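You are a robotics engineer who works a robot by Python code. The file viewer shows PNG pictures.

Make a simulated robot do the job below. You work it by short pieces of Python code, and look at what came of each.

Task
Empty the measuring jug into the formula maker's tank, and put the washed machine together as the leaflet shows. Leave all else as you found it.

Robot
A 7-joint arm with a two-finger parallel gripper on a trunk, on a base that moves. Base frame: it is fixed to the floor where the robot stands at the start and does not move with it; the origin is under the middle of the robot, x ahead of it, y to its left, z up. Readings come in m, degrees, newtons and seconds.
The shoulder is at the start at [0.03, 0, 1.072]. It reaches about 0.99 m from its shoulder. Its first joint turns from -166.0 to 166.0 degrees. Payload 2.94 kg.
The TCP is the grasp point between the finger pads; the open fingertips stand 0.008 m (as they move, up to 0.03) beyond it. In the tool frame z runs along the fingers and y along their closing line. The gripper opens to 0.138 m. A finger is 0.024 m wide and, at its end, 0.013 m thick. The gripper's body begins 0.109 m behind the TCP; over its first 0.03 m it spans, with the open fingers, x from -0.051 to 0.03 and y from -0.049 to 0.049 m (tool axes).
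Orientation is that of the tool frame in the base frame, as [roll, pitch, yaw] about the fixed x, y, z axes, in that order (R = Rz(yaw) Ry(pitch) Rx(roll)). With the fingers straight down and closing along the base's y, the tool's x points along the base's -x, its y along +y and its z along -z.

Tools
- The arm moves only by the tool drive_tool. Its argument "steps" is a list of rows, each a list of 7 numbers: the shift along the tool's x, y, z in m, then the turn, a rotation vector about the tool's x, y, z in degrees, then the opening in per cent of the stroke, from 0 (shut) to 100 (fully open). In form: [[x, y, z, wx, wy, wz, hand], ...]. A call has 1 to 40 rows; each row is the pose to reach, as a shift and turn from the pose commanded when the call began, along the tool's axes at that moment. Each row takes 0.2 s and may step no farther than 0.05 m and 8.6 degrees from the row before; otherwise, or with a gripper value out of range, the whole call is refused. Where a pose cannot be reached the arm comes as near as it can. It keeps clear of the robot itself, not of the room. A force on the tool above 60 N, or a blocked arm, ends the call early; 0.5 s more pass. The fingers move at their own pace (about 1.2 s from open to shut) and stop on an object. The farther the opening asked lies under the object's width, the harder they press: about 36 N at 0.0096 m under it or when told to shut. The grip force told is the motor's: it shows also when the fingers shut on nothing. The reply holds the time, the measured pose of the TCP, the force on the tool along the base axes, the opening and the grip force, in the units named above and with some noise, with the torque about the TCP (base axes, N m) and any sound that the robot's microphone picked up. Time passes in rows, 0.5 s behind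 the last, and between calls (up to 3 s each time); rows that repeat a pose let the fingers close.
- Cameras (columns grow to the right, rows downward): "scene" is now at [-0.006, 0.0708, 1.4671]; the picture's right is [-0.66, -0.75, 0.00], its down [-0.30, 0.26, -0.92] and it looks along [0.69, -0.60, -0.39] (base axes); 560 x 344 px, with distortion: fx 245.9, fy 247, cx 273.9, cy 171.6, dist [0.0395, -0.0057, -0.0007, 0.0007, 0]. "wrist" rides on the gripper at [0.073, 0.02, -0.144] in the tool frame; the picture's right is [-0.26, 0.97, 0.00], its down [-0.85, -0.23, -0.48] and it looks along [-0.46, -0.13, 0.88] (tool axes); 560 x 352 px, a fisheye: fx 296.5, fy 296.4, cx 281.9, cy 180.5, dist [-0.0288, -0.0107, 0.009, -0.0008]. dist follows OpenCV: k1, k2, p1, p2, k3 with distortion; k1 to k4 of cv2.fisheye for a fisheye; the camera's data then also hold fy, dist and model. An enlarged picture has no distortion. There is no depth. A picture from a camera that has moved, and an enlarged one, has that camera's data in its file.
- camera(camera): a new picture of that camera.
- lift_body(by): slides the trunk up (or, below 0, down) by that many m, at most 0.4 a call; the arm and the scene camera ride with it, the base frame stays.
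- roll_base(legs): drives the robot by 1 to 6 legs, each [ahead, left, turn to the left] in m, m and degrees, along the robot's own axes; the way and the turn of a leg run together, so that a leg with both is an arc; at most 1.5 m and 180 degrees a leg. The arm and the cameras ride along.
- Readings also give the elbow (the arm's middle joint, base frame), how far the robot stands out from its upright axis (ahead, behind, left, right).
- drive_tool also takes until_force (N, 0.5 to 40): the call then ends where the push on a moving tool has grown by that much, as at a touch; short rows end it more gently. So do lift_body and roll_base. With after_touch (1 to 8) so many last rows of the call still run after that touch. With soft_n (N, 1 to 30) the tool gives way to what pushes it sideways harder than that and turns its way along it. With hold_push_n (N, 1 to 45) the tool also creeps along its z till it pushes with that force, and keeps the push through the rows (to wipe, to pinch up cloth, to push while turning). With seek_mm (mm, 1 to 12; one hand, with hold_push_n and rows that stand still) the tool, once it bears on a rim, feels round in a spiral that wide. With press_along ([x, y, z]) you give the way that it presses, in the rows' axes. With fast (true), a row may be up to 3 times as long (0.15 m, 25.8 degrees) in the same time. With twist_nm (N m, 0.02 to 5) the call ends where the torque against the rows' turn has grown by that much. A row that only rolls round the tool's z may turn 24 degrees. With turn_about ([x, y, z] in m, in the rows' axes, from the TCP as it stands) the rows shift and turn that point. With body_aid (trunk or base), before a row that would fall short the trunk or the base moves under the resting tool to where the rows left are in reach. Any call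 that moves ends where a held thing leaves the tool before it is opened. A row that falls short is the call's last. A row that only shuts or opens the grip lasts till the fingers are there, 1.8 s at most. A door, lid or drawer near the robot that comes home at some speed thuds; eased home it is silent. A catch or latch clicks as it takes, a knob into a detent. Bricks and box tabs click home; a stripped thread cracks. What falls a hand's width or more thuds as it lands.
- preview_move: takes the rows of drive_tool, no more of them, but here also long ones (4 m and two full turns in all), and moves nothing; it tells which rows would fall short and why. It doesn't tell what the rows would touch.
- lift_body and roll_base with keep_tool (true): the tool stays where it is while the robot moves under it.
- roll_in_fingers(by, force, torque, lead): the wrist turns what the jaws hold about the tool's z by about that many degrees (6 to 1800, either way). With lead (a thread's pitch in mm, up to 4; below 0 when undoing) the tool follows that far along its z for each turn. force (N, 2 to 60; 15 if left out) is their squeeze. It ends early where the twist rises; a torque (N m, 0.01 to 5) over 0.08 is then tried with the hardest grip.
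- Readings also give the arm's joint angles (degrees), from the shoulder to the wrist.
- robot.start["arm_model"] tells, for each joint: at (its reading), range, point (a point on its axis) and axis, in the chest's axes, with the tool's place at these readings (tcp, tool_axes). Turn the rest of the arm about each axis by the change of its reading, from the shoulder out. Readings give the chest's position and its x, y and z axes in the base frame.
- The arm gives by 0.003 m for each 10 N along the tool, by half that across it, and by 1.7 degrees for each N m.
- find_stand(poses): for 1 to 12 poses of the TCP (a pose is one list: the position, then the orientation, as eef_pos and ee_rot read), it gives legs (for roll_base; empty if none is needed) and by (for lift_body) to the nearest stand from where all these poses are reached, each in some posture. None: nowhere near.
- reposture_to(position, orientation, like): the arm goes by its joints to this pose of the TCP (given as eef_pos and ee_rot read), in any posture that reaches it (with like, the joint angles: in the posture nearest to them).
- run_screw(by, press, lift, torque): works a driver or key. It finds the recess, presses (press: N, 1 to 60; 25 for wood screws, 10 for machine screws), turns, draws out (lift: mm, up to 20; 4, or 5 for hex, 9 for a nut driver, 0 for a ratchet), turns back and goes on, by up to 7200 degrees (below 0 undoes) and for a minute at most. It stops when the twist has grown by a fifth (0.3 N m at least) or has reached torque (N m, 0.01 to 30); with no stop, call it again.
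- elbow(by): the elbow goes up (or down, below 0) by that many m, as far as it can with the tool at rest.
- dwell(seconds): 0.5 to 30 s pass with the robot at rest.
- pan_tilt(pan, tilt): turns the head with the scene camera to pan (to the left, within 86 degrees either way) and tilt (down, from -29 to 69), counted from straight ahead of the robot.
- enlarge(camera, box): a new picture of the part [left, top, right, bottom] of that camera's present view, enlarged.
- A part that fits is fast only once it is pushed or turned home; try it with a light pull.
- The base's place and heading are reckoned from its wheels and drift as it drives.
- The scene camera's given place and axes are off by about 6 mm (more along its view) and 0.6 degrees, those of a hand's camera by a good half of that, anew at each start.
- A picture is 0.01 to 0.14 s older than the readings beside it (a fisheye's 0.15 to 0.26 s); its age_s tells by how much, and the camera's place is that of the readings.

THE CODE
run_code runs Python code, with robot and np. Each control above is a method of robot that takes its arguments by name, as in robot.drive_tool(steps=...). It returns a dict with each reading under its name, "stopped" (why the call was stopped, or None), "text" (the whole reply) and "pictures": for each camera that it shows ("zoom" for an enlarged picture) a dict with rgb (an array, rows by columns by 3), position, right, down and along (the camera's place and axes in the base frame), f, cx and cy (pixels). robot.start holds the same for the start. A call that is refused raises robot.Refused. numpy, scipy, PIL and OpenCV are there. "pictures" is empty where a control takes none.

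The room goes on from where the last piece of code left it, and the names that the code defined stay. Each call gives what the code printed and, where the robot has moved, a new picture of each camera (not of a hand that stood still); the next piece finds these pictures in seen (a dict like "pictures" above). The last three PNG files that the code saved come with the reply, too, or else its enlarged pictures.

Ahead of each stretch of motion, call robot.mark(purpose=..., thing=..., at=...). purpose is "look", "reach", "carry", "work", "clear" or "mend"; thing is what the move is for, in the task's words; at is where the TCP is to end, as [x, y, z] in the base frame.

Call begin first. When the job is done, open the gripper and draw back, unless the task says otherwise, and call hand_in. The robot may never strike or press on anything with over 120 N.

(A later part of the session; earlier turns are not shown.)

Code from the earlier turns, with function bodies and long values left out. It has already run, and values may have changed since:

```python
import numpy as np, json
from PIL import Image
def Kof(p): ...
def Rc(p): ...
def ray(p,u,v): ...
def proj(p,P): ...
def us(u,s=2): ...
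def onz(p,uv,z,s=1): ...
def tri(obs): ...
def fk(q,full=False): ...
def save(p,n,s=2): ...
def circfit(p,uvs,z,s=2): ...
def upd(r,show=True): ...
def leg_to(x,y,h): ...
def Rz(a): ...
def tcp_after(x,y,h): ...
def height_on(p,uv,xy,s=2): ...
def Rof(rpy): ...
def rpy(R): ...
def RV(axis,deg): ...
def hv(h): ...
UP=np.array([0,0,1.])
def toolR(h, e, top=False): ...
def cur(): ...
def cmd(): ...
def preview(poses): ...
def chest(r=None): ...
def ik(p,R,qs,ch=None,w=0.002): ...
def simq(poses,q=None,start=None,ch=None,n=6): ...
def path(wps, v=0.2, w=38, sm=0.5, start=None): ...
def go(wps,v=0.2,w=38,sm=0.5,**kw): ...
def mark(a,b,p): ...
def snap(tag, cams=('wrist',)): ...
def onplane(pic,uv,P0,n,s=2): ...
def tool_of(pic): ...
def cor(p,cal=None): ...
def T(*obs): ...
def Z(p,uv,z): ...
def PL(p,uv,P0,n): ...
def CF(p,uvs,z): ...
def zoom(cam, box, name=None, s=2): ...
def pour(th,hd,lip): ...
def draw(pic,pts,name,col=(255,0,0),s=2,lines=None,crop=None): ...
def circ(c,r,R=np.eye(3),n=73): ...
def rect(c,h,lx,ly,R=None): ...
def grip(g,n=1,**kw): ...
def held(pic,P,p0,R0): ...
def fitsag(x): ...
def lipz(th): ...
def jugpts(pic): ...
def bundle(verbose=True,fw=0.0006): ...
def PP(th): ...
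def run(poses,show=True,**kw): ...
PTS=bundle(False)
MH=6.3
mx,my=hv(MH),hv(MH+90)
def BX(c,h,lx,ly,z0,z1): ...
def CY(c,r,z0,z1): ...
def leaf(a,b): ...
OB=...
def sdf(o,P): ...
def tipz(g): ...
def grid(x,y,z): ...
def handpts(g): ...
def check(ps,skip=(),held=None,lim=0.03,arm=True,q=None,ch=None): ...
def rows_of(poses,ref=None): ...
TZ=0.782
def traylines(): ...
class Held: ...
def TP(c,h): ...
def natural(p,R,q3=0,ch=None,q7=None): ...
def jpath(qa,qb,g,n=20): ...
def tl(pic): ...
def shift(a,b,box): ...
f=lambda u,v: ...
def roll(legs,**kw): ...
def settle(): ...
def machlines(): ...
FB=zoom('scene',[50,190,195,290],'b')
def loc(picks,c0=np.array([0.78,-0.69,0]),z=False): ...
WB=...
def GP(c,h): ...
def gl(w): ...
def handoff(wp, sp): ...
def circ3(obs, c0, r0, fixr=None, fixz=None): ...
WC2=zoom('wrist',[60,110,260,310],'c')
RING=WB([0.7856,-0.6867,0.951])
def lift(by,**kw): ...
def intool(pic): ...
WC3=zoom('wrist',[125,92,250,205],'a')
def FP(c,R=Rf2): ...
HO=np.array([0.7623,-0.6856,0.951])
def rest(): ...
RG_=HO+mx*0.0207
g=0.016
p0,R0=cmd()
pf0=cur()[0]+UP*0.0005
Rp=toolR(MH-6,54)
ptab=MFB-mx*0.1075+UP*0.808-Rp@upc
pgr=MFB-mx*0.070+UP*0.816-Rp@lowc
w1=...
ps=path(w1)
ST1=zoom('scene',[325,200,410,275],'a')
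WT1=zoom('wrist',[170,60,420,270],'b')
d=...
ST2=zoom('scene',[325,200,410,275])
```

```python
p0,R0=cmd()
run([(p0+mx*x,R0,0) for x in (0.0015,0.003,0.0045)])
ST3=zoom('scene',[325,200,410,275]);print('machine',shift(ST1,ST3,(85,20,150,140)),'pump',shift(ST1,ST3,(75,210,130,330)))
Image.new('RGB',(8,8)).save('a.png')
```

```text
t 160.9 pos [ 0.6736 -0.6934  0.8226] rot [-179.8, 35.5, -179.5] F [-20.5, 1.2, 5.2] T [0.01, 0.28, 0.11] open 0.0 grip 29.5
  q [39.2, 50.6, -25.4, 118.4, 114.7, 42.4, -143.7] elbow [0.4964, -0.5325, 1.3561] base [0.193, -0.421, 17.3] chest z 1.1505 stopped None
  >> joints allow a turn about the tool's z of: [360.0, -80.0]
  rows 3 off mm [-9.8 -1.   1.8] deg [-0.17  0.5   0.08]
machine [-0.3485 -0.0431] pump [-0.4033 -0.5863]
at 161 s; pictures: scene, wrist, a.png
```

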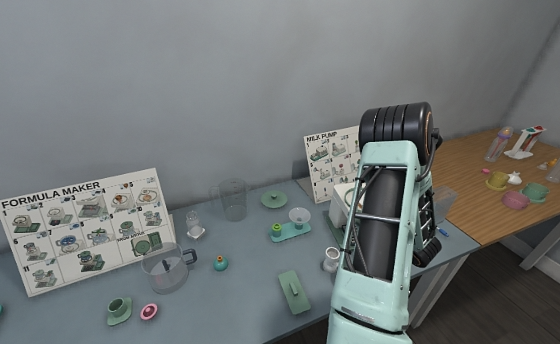

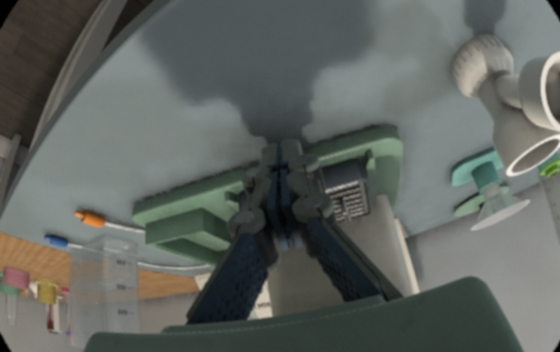

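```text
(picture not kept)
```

```python
mark('work','grille',pgr-d)
go([(ptab-d-mx*0.006,Rp,0,0.04),(ptab-d-mx*0.006+UP*0.034,Rp,0,0.08),(pgr-d+UP*0.010,Rp,0,0.08)],sm=0.3)
go([(pgr-d-UP*0.009,Rp,0,0.015)],sm=0.1,until_force=20)
print(cur()[0]-(pgr-d))
WT2=zoom('wrist',[170,60,420,270],'a')
```

```text
t 163.6 pos [ 0.726  -0.6894  0.8531] rot [-179.8, 36.3, -179.6] F [0.0, -0.3, 0.0] T [-0.03, 0.04, 0.02] open 0.0 grip 28.7
  q [37.0, 47.6, -23.5, 113.0, 108.7, 37.2, -133.4] elbow [0.488, -0.5213, 1.37] base [0.1931, -0.4211, 17.3] chest z 1.1509 stopped None
  >> joints allow a turn about the tool's z of: [360.0, -90.0]
  rows 10 off mm [-1.7  0.2  1.2] deg [-0.16 -0.3  -0.02]
t 165.3 pos [ 0.7273 -0.6909  0.84  ] rot [-179.7, 36.8, -179.4] F [-1.1, 0.0, 11.7] T [0.01, -0.06, 0.02] open 0.0 grip 29.7
  q [37.2, 49.9, -23.3, 112.2, 111.7, 38.2, -136.0] elbow [0.4975, -0.523, 1.3592] base [0.193, -0.421, 17.3] chest z 1.152 stopped None
  >> joints allow a turn about the tool's z of: [360.0, -90.0]
  rows 7 off mm [-0.4 -1.3  7.1] deg [-0.24 -0.8   0.12]
[-0.0004 -0.0013 -0.0019]
at 165 s; pictures: scene, wrist, a.png
```

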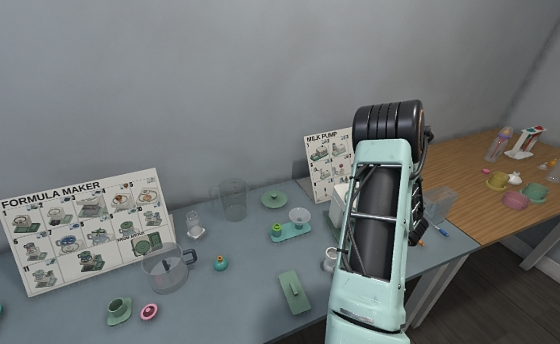

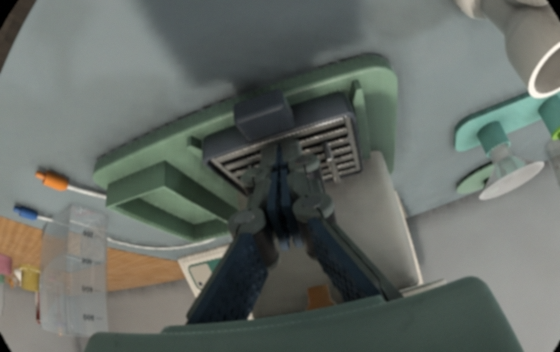

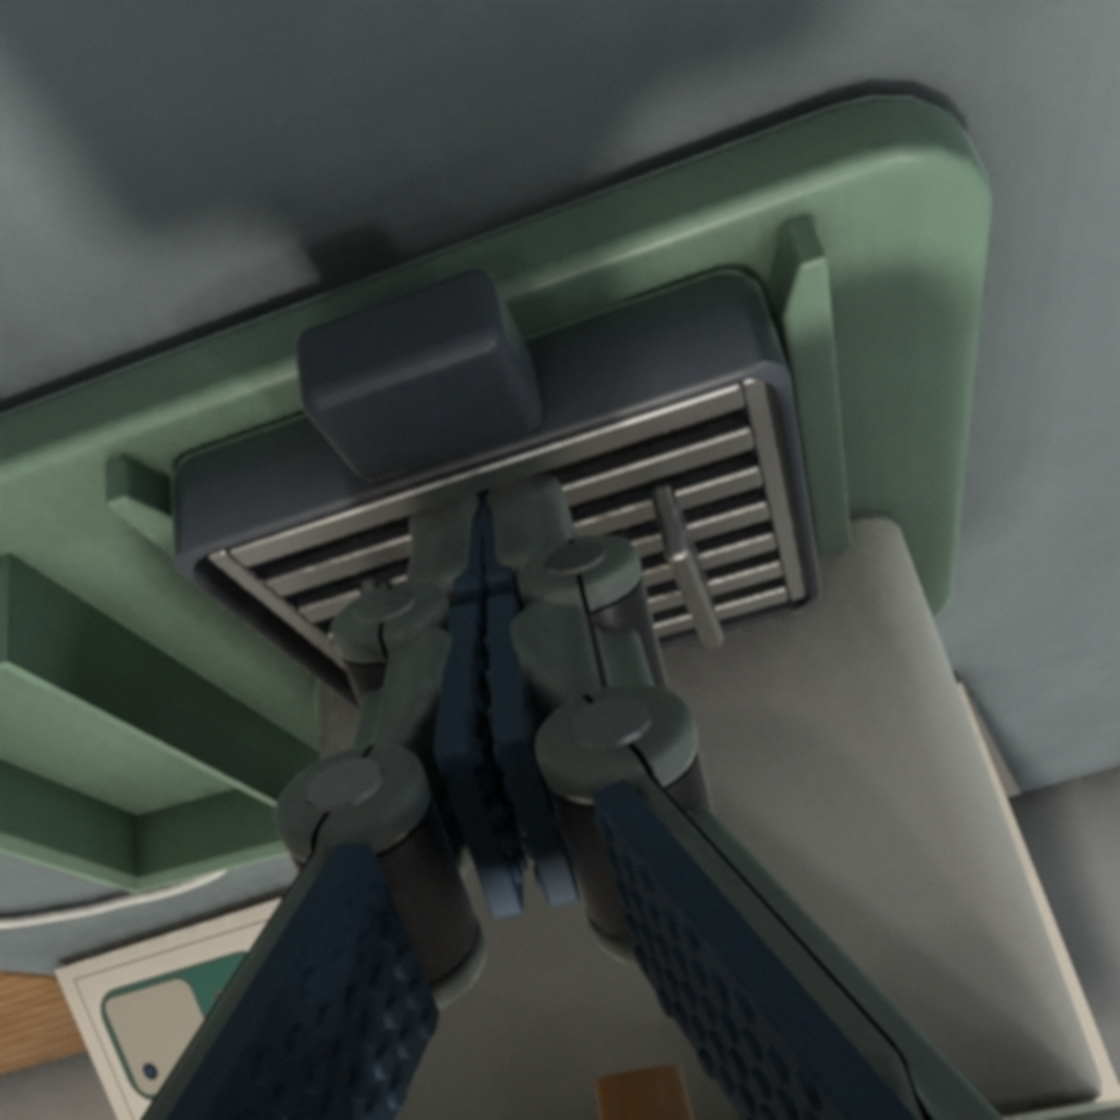

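```python
eC3=[(265,630),(560,364),(660,987),(350,846),(800,440),(350,440)];eCB=[(508,185),(745,29),(590,248),(848,100),(600,68),(780,195)];eC2=[(304,540),(520,367),(380,705),(700,410),(370,415)]
xc=circ3([(WC3,eC3),(FB,eCB),(WC2,eC2)],[0.667,-0.02,0.89],0.058)
for z in (0.885,0.89): print(z,CF(WC3,eC3,z),CF(WC2,eC2,z),CF(FB,eCB,z))
print('shaft top',T((WC3,(634,665)),(FB,(692,153)),(WC2,(632,574))))
print('floor hole',T((WC3,(748,637)),(WC2,(757,499)),(FB,(738,229))))
h1=T((WC3,(320,715)),(WC2,(377,613)));h2=T((WC3,(428,604)),(WC2,(506,483)));print(h1,h2)
ang=lambda v:np.degrees(np.arctan2(v[1],v[0]))
cc=CF(WC3,eC3,xc[2])[0]
print('handle',ang(Z(WC3,(320,715),0.875)[:2]-cc),ang(Z(WC3,(185,733),0.875)[:2]-cc),ang(Z(WC3,(185,733),0.875)-Z(WC3,(320,715),0.875)),'hole',ang(Z(WC3,(748,637),0.815)[:2]-cc),np.linalg.norm(Z(WC3,(748,637),0.815)[:2]-cc))
print('lug',[(np.round(ang(Z(WC3,uv,0.786)[:2]-cc),1),np.round(np.linalg.norm(Z(WC3,uv,0.786)[:2]-cc),4)) for uv in [(795,738),(862,730),(783,800)]])
```

```text
circ [ 0.6631 -0.019   0.8842  0.0588] max mm 2.72
0.885 (array([ 0.6621, -0.019 ]), np.float64(0.058408965957590375), np.float64(0.000528090522813926)) (array([ 0.66  , -0.0173]), np.float64(0.05826413846042749), np.float64(0.0005476984564940918)) (array([ 0.6656, -0.0197]), np.float64(0.05865586947497729), np.float64(0.0006064327754921953))
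0.89 (array([ 0.6596, -0.0176]), np.float64(0.05756352985089034), np.float64(0.0005204467169656335)) (array([ 0.6554, -0.0147]), np.float64(0.05666644719923563), np.float64(0.0005326797321017901)) (array([ 0.6601, -0.0231]), np.float64(0.058000655342458046), np.float64(0.0005996586311706395))
shaft top (array([ 0.6621, -0.0195,  0.8719]), [0.0004, 0.0036, 0.0033])
floor hole (array([ 0.6812, -0.0134,  0.8119]), [0.0003, 0.0027, 0.003])
(array([ 0.6832, -0.0773,  0.8663]), [0.0002, 0.0002]) (array([ 0.6835, -0.0776,  0.8124]), [0.0002, 0.0002])
handle -73.40098366300245 -73.20049957663473 -72.74576102790674 hole 21.21693151473957 0.018070459183993266
lug [(np.float64(11.9), np.float64(0.0542)), (np.float64(27.9), np.float64(0.0551)), (np.float64(7.5), np.float64(0.0696))]
at 165 s; pictures: none, as the robot has not moved
```

```python
CC=np.array([0.663,-0.019,0.884]);Rcn=toolR(-112,90);pc=CC+UP*(0.018-0.035)
OB['cont']=CY(CC,0.0585,TZ,0.884);OB['chandle']=BX(CC+hv(-70.5)*0.078,-70.5,0.04,0.012,0.806,0.873);OB['funnel']=CY((0.566,0.095),0.02,TZ,0.82);OB['cover']=CY(HO,0.029,0.95,0.98)
p0,R0=cmd();pn=cur()[0]
w1=[(pn+UP*0.02-mx*0.012,R0,0,0.06),(pn+UP*0.055-mx*0.075,R0,0.01,0.15),((0.62,-0.5,0.97),toolR(-18,72),0.05),((0.66,-0.25,1.0),toolR(-65,90),0.11),(pc+UP*0.1,Rcn,0.138),(pc+UP*0.055,Rcn,0.138,0.1)]
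ps=path(w1);q=check(ps);preview(ps)
Rc2=toolR(55,90);pcp=RG_+UP*(0.103-0.017)
p2=path([(pc+UP*0.12,Rcn,0.117),((0.75,-0.3,1.1),toolR(-30,90),0.117),(pcp+UP*0.06,Rc2,0.117),(pcp,Rc2,0.117)],start=(pc,Rcn));check(p2,q=q,skip=('cont','chandle'));
```

```text
rows 28 near {'table': (0.0228, 0), 'mbase': (0.0068, 0), 'head': (0.0109, 0), 'tray': (-0.0073, 0)}
  ik err 0.0 q end [-61.  69. -69.  79.  65.  75. 118.] min [ -61.   19.  -75.   79.   46.   16. -135.] max [ 39.  69. -23. 136. 111.  78. 118.]
every row is in reach
rows 32 near {}
  ik err 0.0 q end [ 22.  51. -43.  62.  33.  77. -98.] min [-61.  40. -73.  59.  32.  71. -98.] max [ 22.  73. -43.  86.  68.  83. 118.]
at 165 s; pictures: scene, wrist
```

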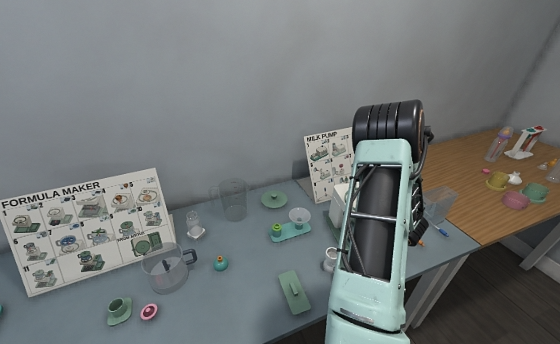

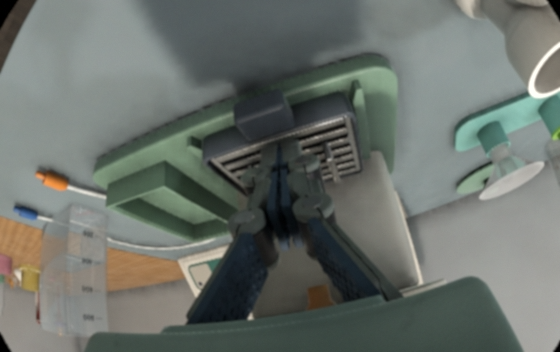

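```python
run([(p0-UP*0.002,R0,0),(p0-UP*0.004,R0,0)])
mark('clear','grille',w1[1][0])
ps=path(w1,v=0.19,w=34);run(ps[:7],show=False);mark('reach','powder container',pc);run(ps[7:]);rest();settle()
WC4=zoom('wrist',[170,40,410,270]);draw(WC4,None,'a',lines=[circ(CC,0.0585),circ(CC-UP*0.103,0.0585)])
SM=zoom('scene',[325,175,415,255],'b')
```

```text
t 165.9 pos [ 0.7274 -0.6909  0.8397] rot [-179.7, 37.1, -179.3] F [-3.1, 1.9, 17.7] T [0.02, -0.09, 0.01] open 0.0 grip 29.6
  q [37.2, 50.1, -23.3, 112.2, 112.1, 38.5, -136.3] elbow [0.494, -0.5241, 1.3583] base [0.1931, -0.421, 17.3] chest z 1.152 stopped None
  >> joints allow a turn about the tool's z of: [360.0, -90.0]
  rows 2 off mm [-0.3 -1.3 10.8] deg [-0.23 -1.1   0.22]
t 172.8 pos [ 0.6653 -0.0195  0.9252] rot [179.5, -0.2, 67.8] F [0.6, 0.9, 0.0] T [0.0, 0.01, 0.01] open 0.1353 grip 0.2
  q [-58.5, 63.8, -62.0, 79.8, 57.2, 69.8, 120.7] elbow [0.3352, -0.0955, 1.2966] base [0.1931, -0.4211, 17.3] chest z 1.1509 stopped None
  >> joints allow a turn about the tool's z of: [50.0, -360.0]
  rows 23 off mm [ 2.3 -0.5  3.2] deg [-0.   -0.54 -0.2 ]
at 173 s; pictures: scene, wrist, a.png, b.png
```

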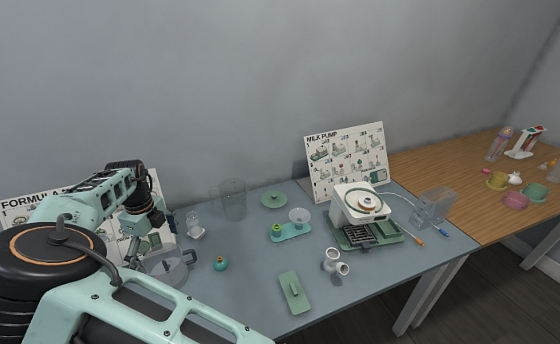

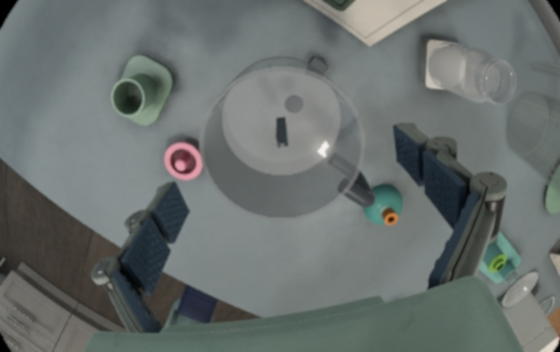

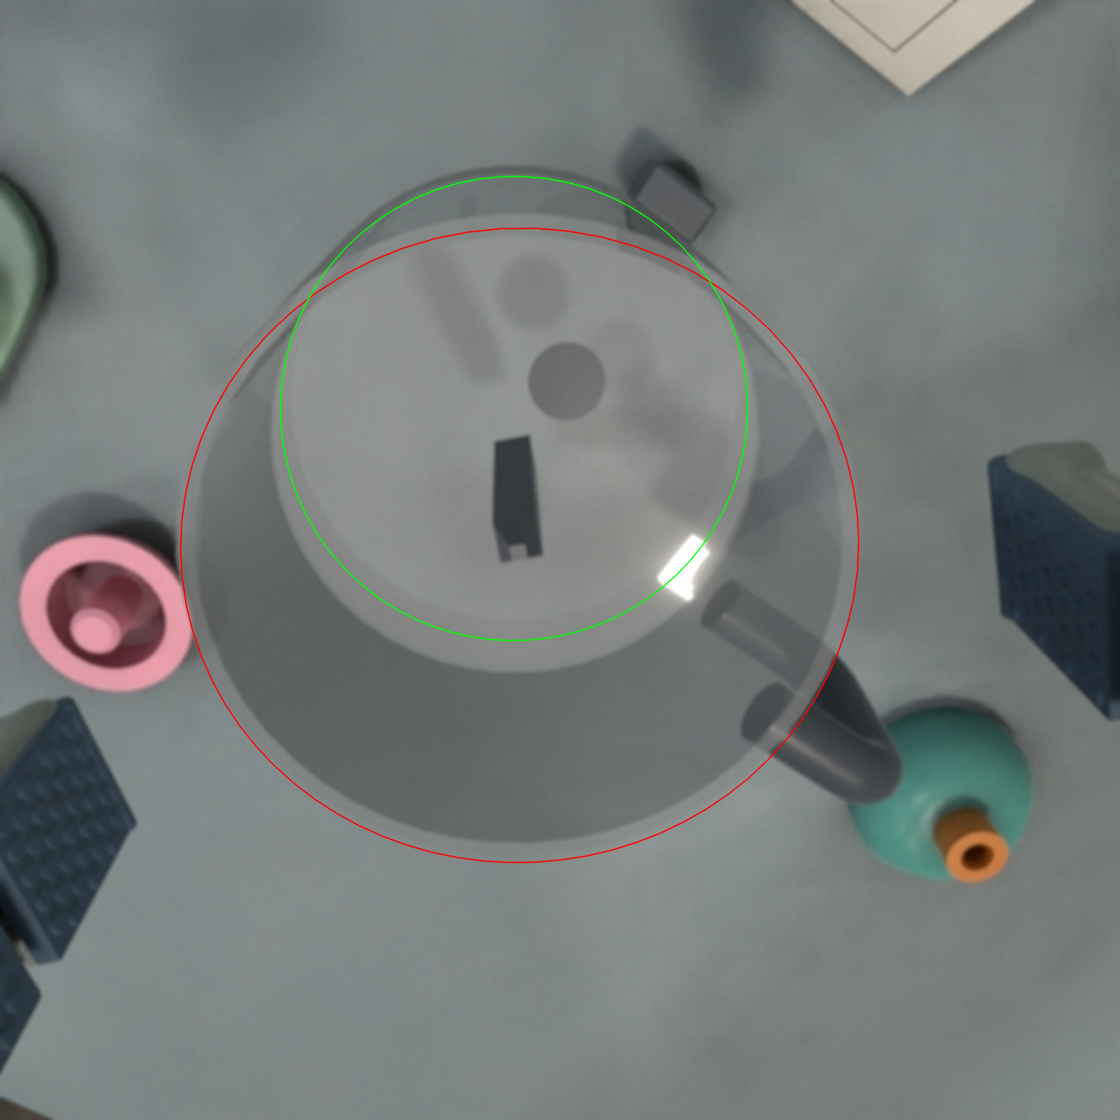

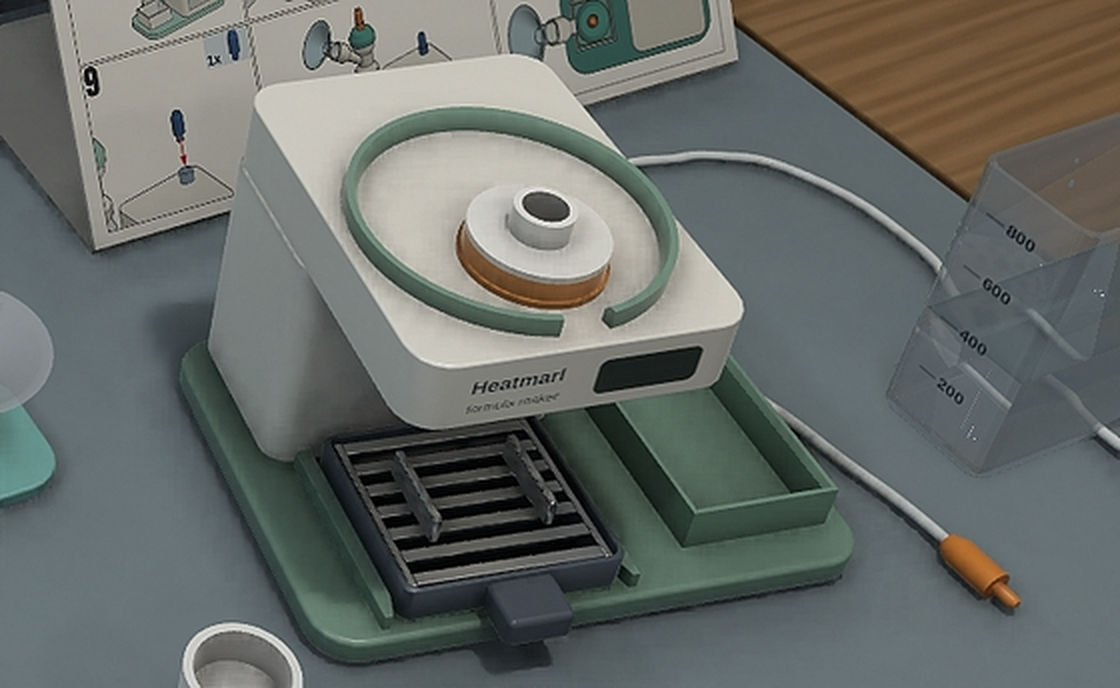

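```python
c,r_,e=CF(WC4,[(177,540),(858,540),(520,861),(280,768),(760,768),(235,355)],0.884);print(c,r_,e)
CC=np.r_[c,0.884];pc=CC+UP*(0.018-0.035)
go([(pc+UP*0.035,Rcn,0.138,0.06),(pc,Rcn,0.136,0.06)],sm=0.3)
g=0.106;grip(g,2)
WC5=zoom('wrist',[160,50,420,300],'a')
```

```text
[ 0.6635 -0.0182] 0.05895516994315943 0.0004922804870340219
t 175.1 pos [ 0.6624 -0.0215  0.8658] rot [-179.6, 0.2, 68.1] F [0.4, -0.1, 0.8] T [0.0, 0.0, -0.03] open 0.1353 grip 0.1
  q [-57.0, 68.6, -58.6, 80.0, 60.8, 65.8, 118.7] elbow [0.3445, -0.0888, 1.268] base [0.1931, -0.4211, 17.3] chest z 1.1509 stopped None
  >> joints allow a turn about the tool's z of: [50.0, -360.0]
  rows 7 off mm [-1.1 -3.3 -1.2] deg [-0.04  0.45  0.1 ]
t 176.1 pos [ 0.6626 -0.0207  0.8666] rot [-179.7, 0.2, 68.1] F [0.1, -0.8, 0.9] T [0.02, 0.09, -0.01] open 0.1152 grip 30.6
  q [-57.1, 68.5, -58.7, 79.9, 60.8, 65.9, 118.8] elbow [0.3445, -0.0888, 1.268] base [0.1931, -0.421, 17.3] chest z 1.151 stopped None
  >> mean force: [0.16, 0.37, 0.59]
  >> joints allow a turn about the tool's z of: [50.0, -360.0]
  rows 2 off mm [-0.9 -2.5 -0.4] deg [-0.07  0.35  0.1 ]
at 176 s; pictures: scene, wrist, a.png
```

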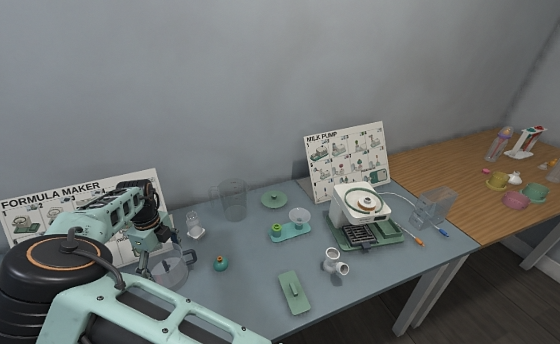

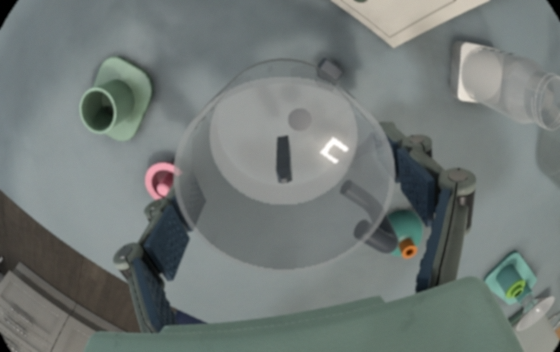

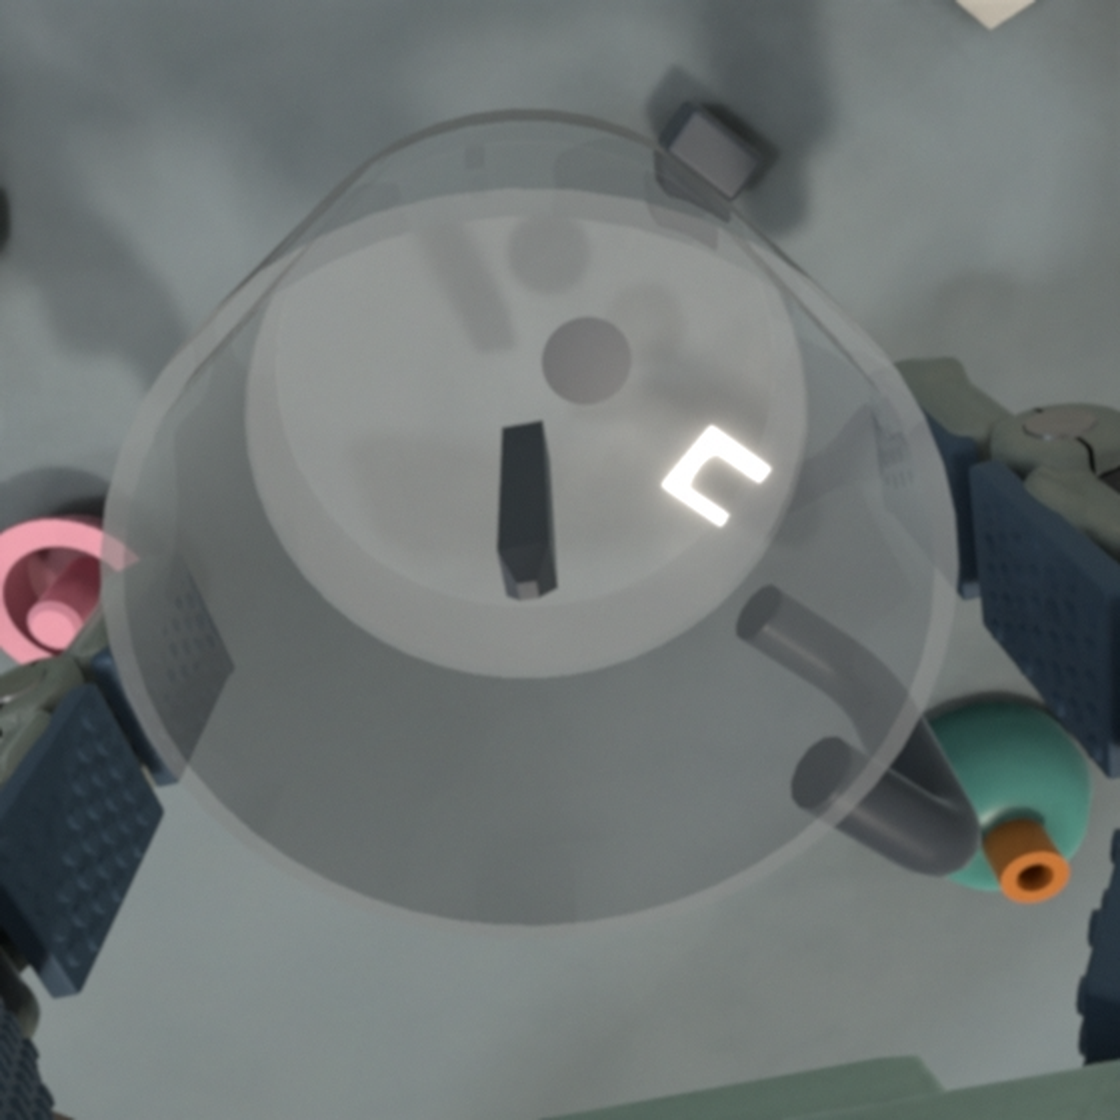

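```python
x=circ3([(WC5,[(102,580),(958,570),(530,926),(220,815),(840,812)])],CC,0.058,fixr=0.058)
xf=circ3([(WC5,[(245,420),(807,420),(530,678),(530,189)])],CC-UP*0.07,0.055,fixz=x[2]-0.072)
lug=np.array([Z(WC5,uv,x[2]-0.094) for uv in [(697,113),(757,162),(731,200),(667,152)]]);print(lug,np.linalg.norm(lug[0]-lug[1]),ang(lug.mean(0)-xf[:3]),np.linalg.norm((lug[:2].mean(0)-xf[:3])[:2]),ang(lug[0]-lug[1]))
print('hole',ang(Z(WC5,(586,360),xf[2])-xf[:3]),'shaft',Z(WC5,(503,427),xf[2]),Z(WC5,(542,421),xf[2]),ang(Z(WC5,(542,421),xf[2])-Z(WC5,(503,427),xf[2])),height_on(cor(WC5),(527,590),x))
LH=ang(lug.mean(0)-xf[:3]);cb=np.r_[xf[:2],x[2]-0.104]
HC=Held(cb,LH,*tool_of(WC5));print(HC.c)
def CP(c,h): return (*HC.tool(c,h),g)
Cpts=HC.pts(np.r_[circ([0,0,0],0.058,n=13),[[0,-0.098,0.025],[0,-0.098,0.09],[0.07,0,0]]])
wps=[CP(cb+UP*0.05,LH)+(0.1,),CP(cb+[0.01,-0.03,0.14],LH+10),CP([0.75,-0.3,1.02],LH+85),CP(RG_+[0,0.06,0.07],MH+172),CP(RG_+UP*0.055,MH+180)+(0.1,),CP(RG_+UP*0.017,MH+180)+(0.06,)]
ps=path(wps,w=34);check(ps,held=(0.116,Cpts),skip=('cont','chandle','table'));preview(ps[-40:]);
```

```text
circ [ 0.665  -0.0159  0.8854  0.058 ] max mm 0.34
circ [ 0.6617 -0.02    0.8134  0.0533] max mm 2.19
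[[ 0.7249  0.0091  0.7914]
 [ 0.7293 -0.0053  0.7914]
 [ 0.7216 -0.0081  0.7914]
 [ 0.7165  0.0068  0.7914]] 0.015014666087672704 18.605453085078736 0.06897991335695648 107.09651252953677
hole 23.316172177779862 shaft [ 0.6625 -0.0117  0.8134] [ 0.6693 -0.0154  0.8134] -28.346862057530743 [ 0.6648 -0.0157  0.877 ]
[-0.0005 -0.0007  0.085 ]
rows 36 near {'cover': (0.0083, 33), 'head': (0.009, 35), 'col': (0.017, 35)}
  ik err 0.0 q end [ 25.  48. -37.  62.  27.  77. -96.] min [-58.  36. -65.  58.  26.  66. -96.] max [ 25.  68. -37.  85.  60.  82. 119.]
every row is in reach
at 176 s; pictures: scene, wrist
```

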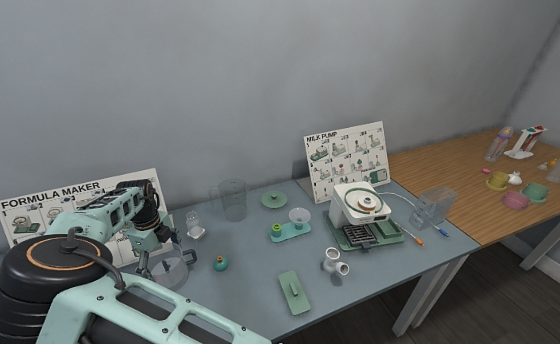

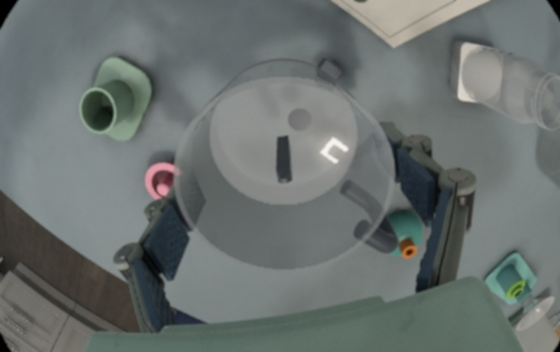

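```python
x=circ3([(WC5,[(102,580),(958,570),(530,926),(220,815),(840,812),(530,189)])],CC,0.058,fixr=0.058)
print(CF(WC5,[(245,420),(807,420),(530,678)],x[2]-0.072),CF(WC5,[(530,121),(380,167),(640,143)],0.781))
cb=np.r_[0.6647,-0.0163,x[2]-0.104];LH=16.7
HC=Held(cb,LH,*tool_of(WC5));print(HC.c)
wps=[CP(cb+UP*0.05,LH)+(0.1,),CP(cb+[0.01,-0.03,0.14],LH+10),CP([0.75,-0.3,1.02],LH+85),CP(RG_+[0,0.06,0.07],MH+172),CP(RG_+UP*0.055,MH+180)+(0.1,),CP(RG_+UP*0.017,MH+180)+(0.06,)]
mark('carry','powder container',CP(RG_,MH+180)[0])
run(path(wps,w=34));rest();settle()
WC6=zoom('wrist',[160,30,420,280])
def cl(w):
    c,R=HC.at(*tool_of(w));return [circ(c,0.058,R),circ(RG_+UP*0.008,0.064),circ(c+R[:,2]*0.104,0.058,R)]
draw(WC6,None,'a',lines=cl(WC6));SC6=zoom('scene',[335,150,415,225],'b')
```

```text
circ [ 0.6641 -0.0171  0.8844  0.058 ] max mm 0.72
(array([ 0.6638, -0.0174]), np.float64(0.05507482405640407), np.float64(1.2420620087993939e-15)) (array([ 0.6627, -0.0209]), np.float64(0.05935490317696096), np.float64(5.512257317263902e-14))
[0.0041 0.0007 0.0859]
t 183.6 pos [ 0.7846 -0.679   1.0513] rot [-180.0, 0.0, -122.1] F [0.1, -0.6, -0.4] T [-0.05, 0.01, -0.01] open 0.1152 grip 30.5
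  q [25.0, 48.5, -36.0, 61.3, 26.7, 77.6, -97.5] elbow [0.5036, -0.4685, 1.3709] base [0.1931, -0.421, 17.3] chest z 1.1511 stopped None
  >> joints allow a turn about the tool's z of: [280.0, -80.0]
  rows 36 off mm [-0.7  1.1 -2.6] deg [0.1  0.24 0.21]
at 184 s; pictures: scene, wrist, a.png, b.png
```

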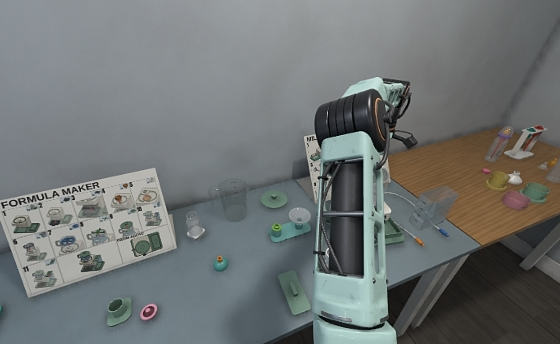

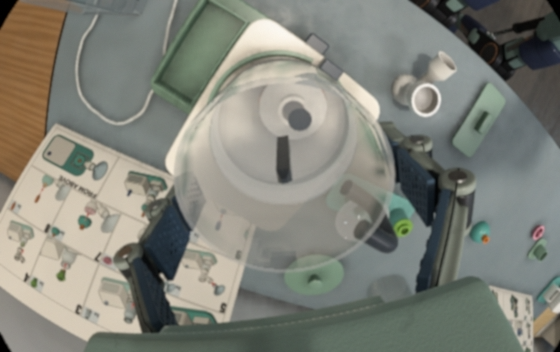

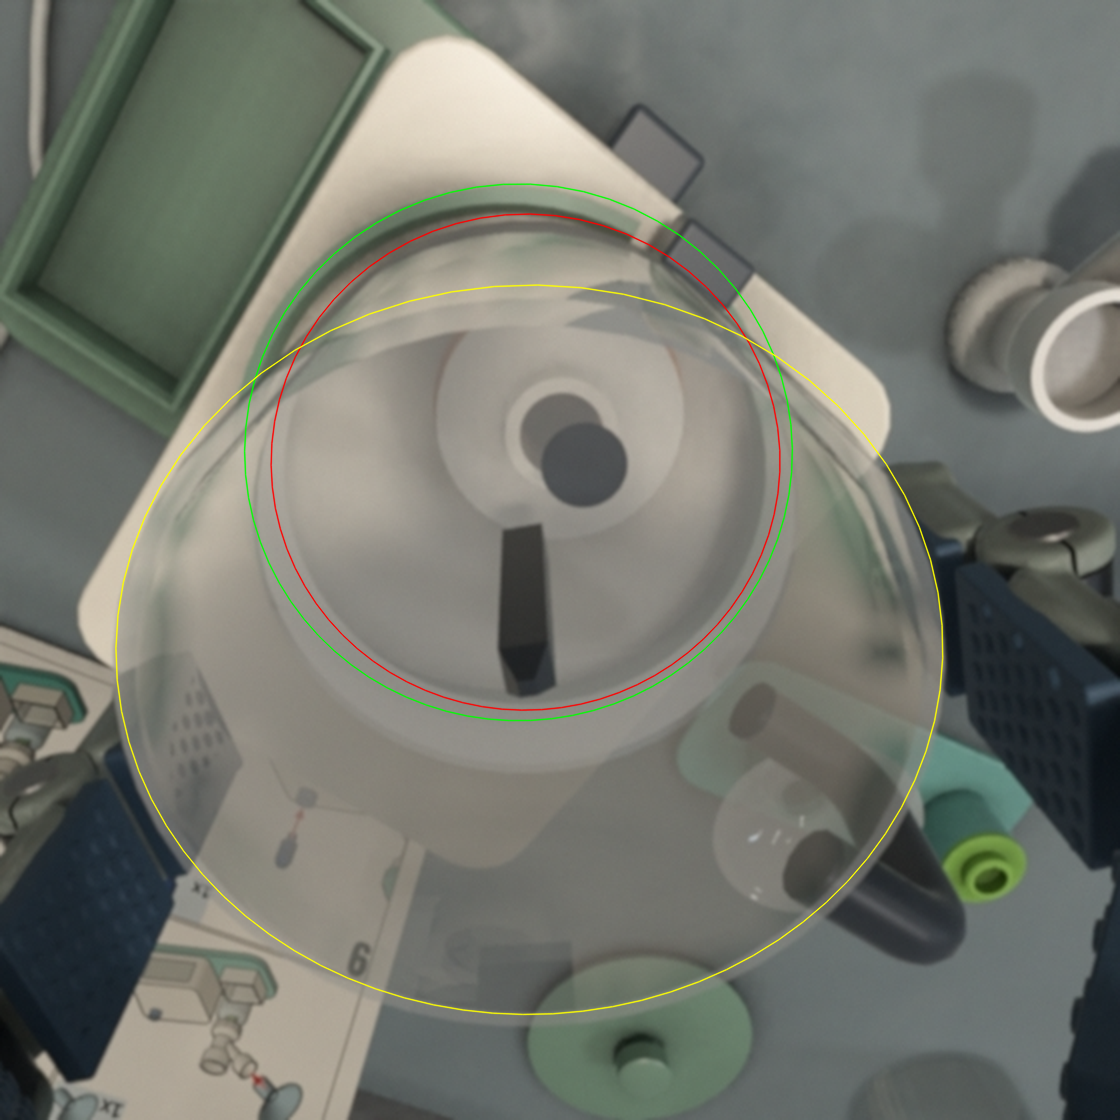

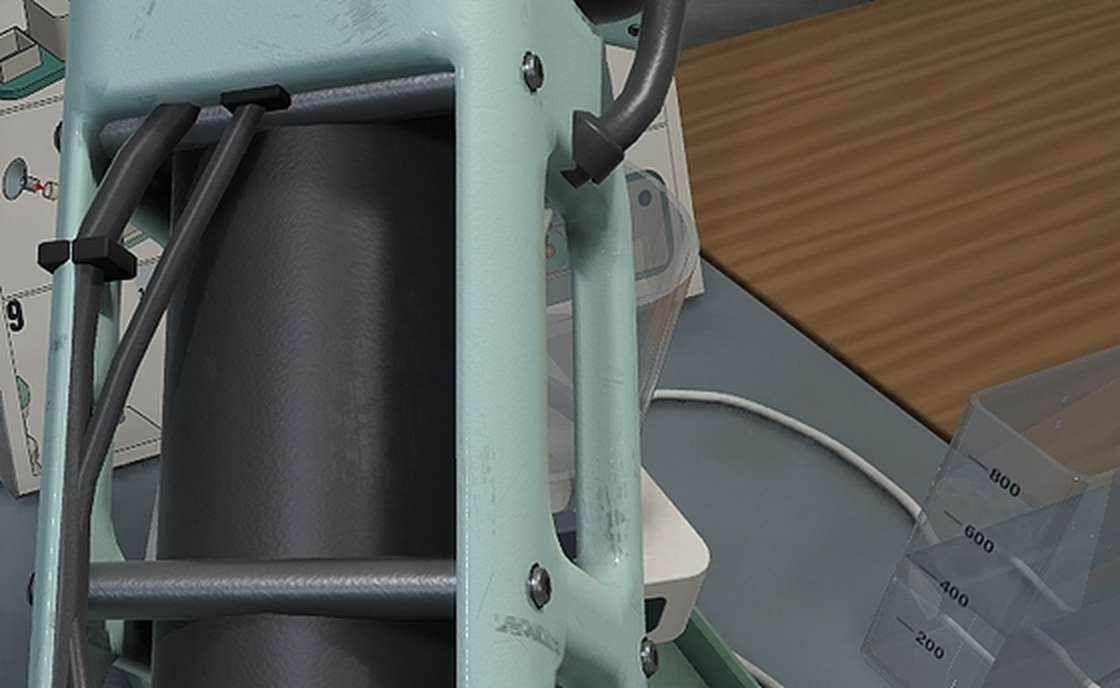

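```python
WC7=zoom('wrist',[215,35,375,135],'a')
p,R=tool_of(WC6);c0,R0_=HC.at(p,R);print(c0,RG_)
xr=circ3([(WC6,[(114,655),(945,655),(530,1026),(530,297)])],c0+UP*0.104,0.058,fixr=0.058)
print('floor',CF(WC6,[(253,505),(796,505),(530,772)],xr[2]-0.072))
print('cover',CF(WC6,[(436,415),(683,415),(560,538)],0.9655),Z(WC6,(561,434),0.9795),HO)
lug=np.array([Z(WC6,uv,xr[2]-0.094) for uv in [(692,221),(752,272),(727,307),(664,259)]]);print(lug.mean(0),ang(lug.mean(0)-xr[:3]),ang(lug[0]-lug[1]))
print('edges',[Z(WC6,uv,0.951) for uv in [(500,57),(870,362),(380,80),(90,572)]])
```

```text
[ 0.7812 -0.6827  0.9657] [ 0.7829 -0.6833  0.951 ]
circ [ 0.7825 -0.6815  1.071   0.058 ] max mm 0.13
floor (array([ 0.7821, -0.6823]), np.float64(0.05446813396753578), np.float64(5.641320743876577e-15))
cover (array([ 0.7645, -0.6876]), np.float64(0.027458389037894347), np.float64(1.1820405765305964e-14)) [ 0.7641 -0.6882  0.9795] [ 0.7623 -0.6856  0.951 ]
[ 0.7203 -0.689   0.977 ] -173.1638507365337 -84.16914675854628
edges [array([ 0.7209, -0.7444,  0.951 ]), array([ 0.7088, -0.641 ,  0.951 ]), array([ 0.7405, -0.76  ,  0.951 ]), array([ 0.8744, -0.7467,  0.951 ])]
at 184 s; pictures: a.png
```

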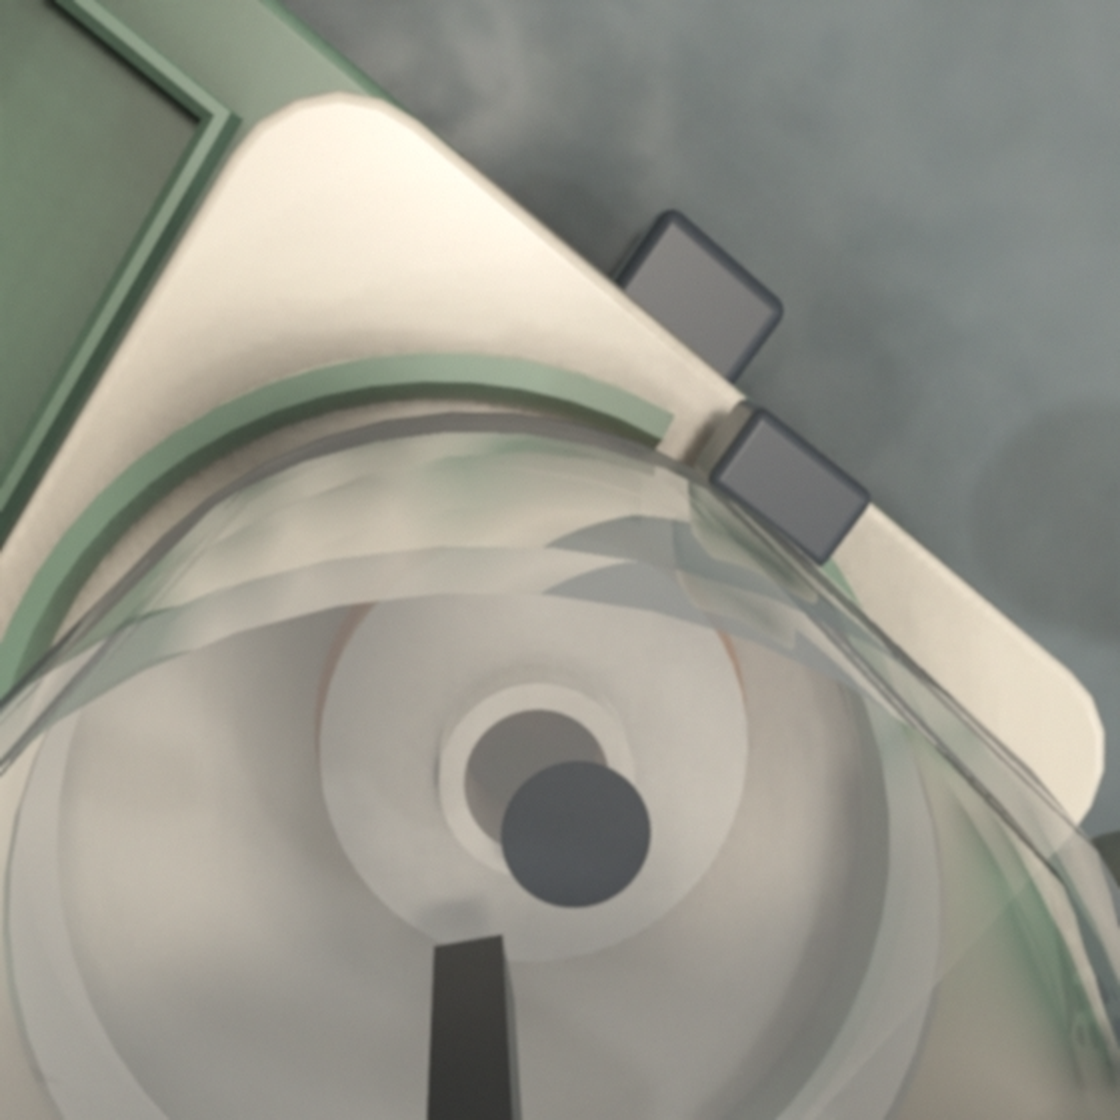

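```python
eR=[(430,352),(674,416),(200,424),(60,548),(0,640),(560,369)]
a=circ3([(WC7,eR)],RG_+UP*0.008,0.064,fixr=0.064,fixz=0.959)
a2=circ3([(WC7,[(430,382),(659,439),(215,450),(85,565)])],RG_+UP*0.008,0.0595,fixr=0.0595,fixz=0.959)
b=circ3([(WC7,[(470,411),(640,448),(280,456),(150,552)])],c0,0.058,fixr=0.058,fixz=0.967)
nR=Z(WC7,(674,416),0.959);print('nR',nR,nR-WB(PTS['nR'])+RING,(nR-a[:3])@my)
lug=np.array([Z(WC7,uv,0.977) for uv in [(760,407),(870,496),(825,565),(711,479)]]);print((lug-b[:3])@my,(lug-b[:3])@mx)
```

```text
circ [ 0.7852 -0.6847  0.959   0.064 ] max mm 0.53
circ [ 0.7839 -0.6852  0.959   0.0595] max mm 0.29
circ [ 0.7824 -0.6818  0.967   0.058 ] max mm 0.29
nR [ 0.7236 -0.7021  0.959 ] [ 0.7862 -0.6853  0.9508] -0.010534844685662133
[-0.0088  0.0075  0.0083 -0.0084] [-0.067  -0.0672 -0.0585 -0.0579]
at 184 s; pictures: none, as the robot has not moved
```

```python
RG2=np.array([0.7849,-0.6850,0.951]);HC=Held([0.7824,-0.6818,0.967],186.3,*tool_of(WC7))
p0,R0=cmd();p1=p0+[0.0025,-0.0032,0]
go([(p1-UP*0.003,R0,g,0.012),(p1-UP*0.021,R0,g,0.015)],sm=0.2,until_force=6)
print('foot',(HC.at(*cur())[0]-RG2)*1000)
WC8=zoom('wrist',[215,35,375,135],'a')
```

```text
t 186.2 pos [ 0.7876 -0.6833  1.0422] rot [179.9, 0.0, -122.1] F [-0.4, 1.3, 0.1] T [-0.03, 0.02, -0.02] open 0.1152 grip 30.3
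  q [25.8, 49.8, -35.3, 60.4, 26.9, 77.1, -97.5] elbow [0.5096, -0.4724, 1.3619] base [0.1931, -0.4211, 17.3] chest z 1.151 stopped stopped in row 8: the force on the tool changed by as much as was asked; the commanded pose now lies on the row's line, as far along as the tool got
  >> joints allow a turn about the tool's z of: [280.0, -80.0]
  >> stopped in row 8: the force on the tool changed by as much as was asked; the commanded pose now lies on the row's line, as far along as the tool got
foot [ 0.9847 -0.456   6.5906]
at 186 s; pictures: scene, wrist, a.png
```

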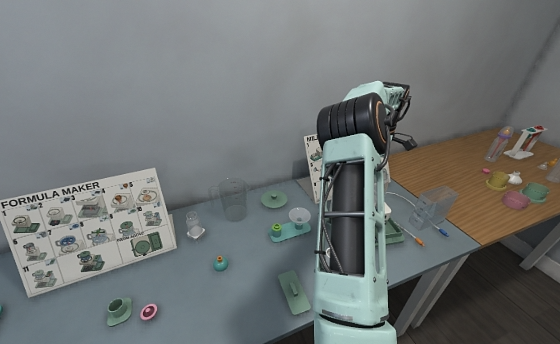

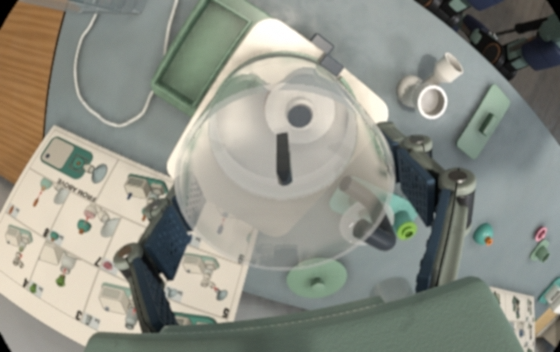

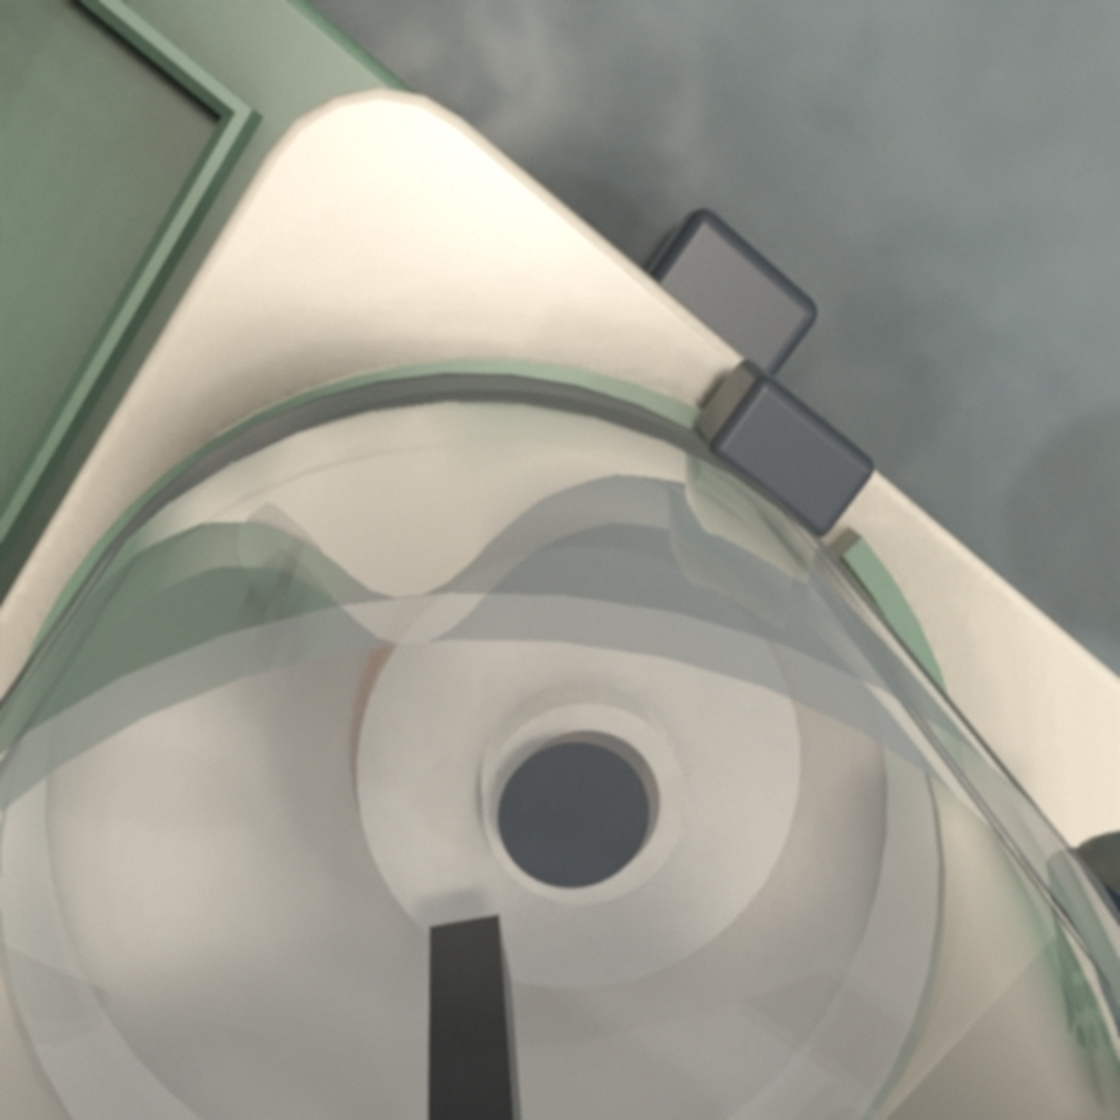

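```python
WC9=zoom('wrist',[160,30,420,280],'a')
```

```text
at 186 s; pictures: a.png
```

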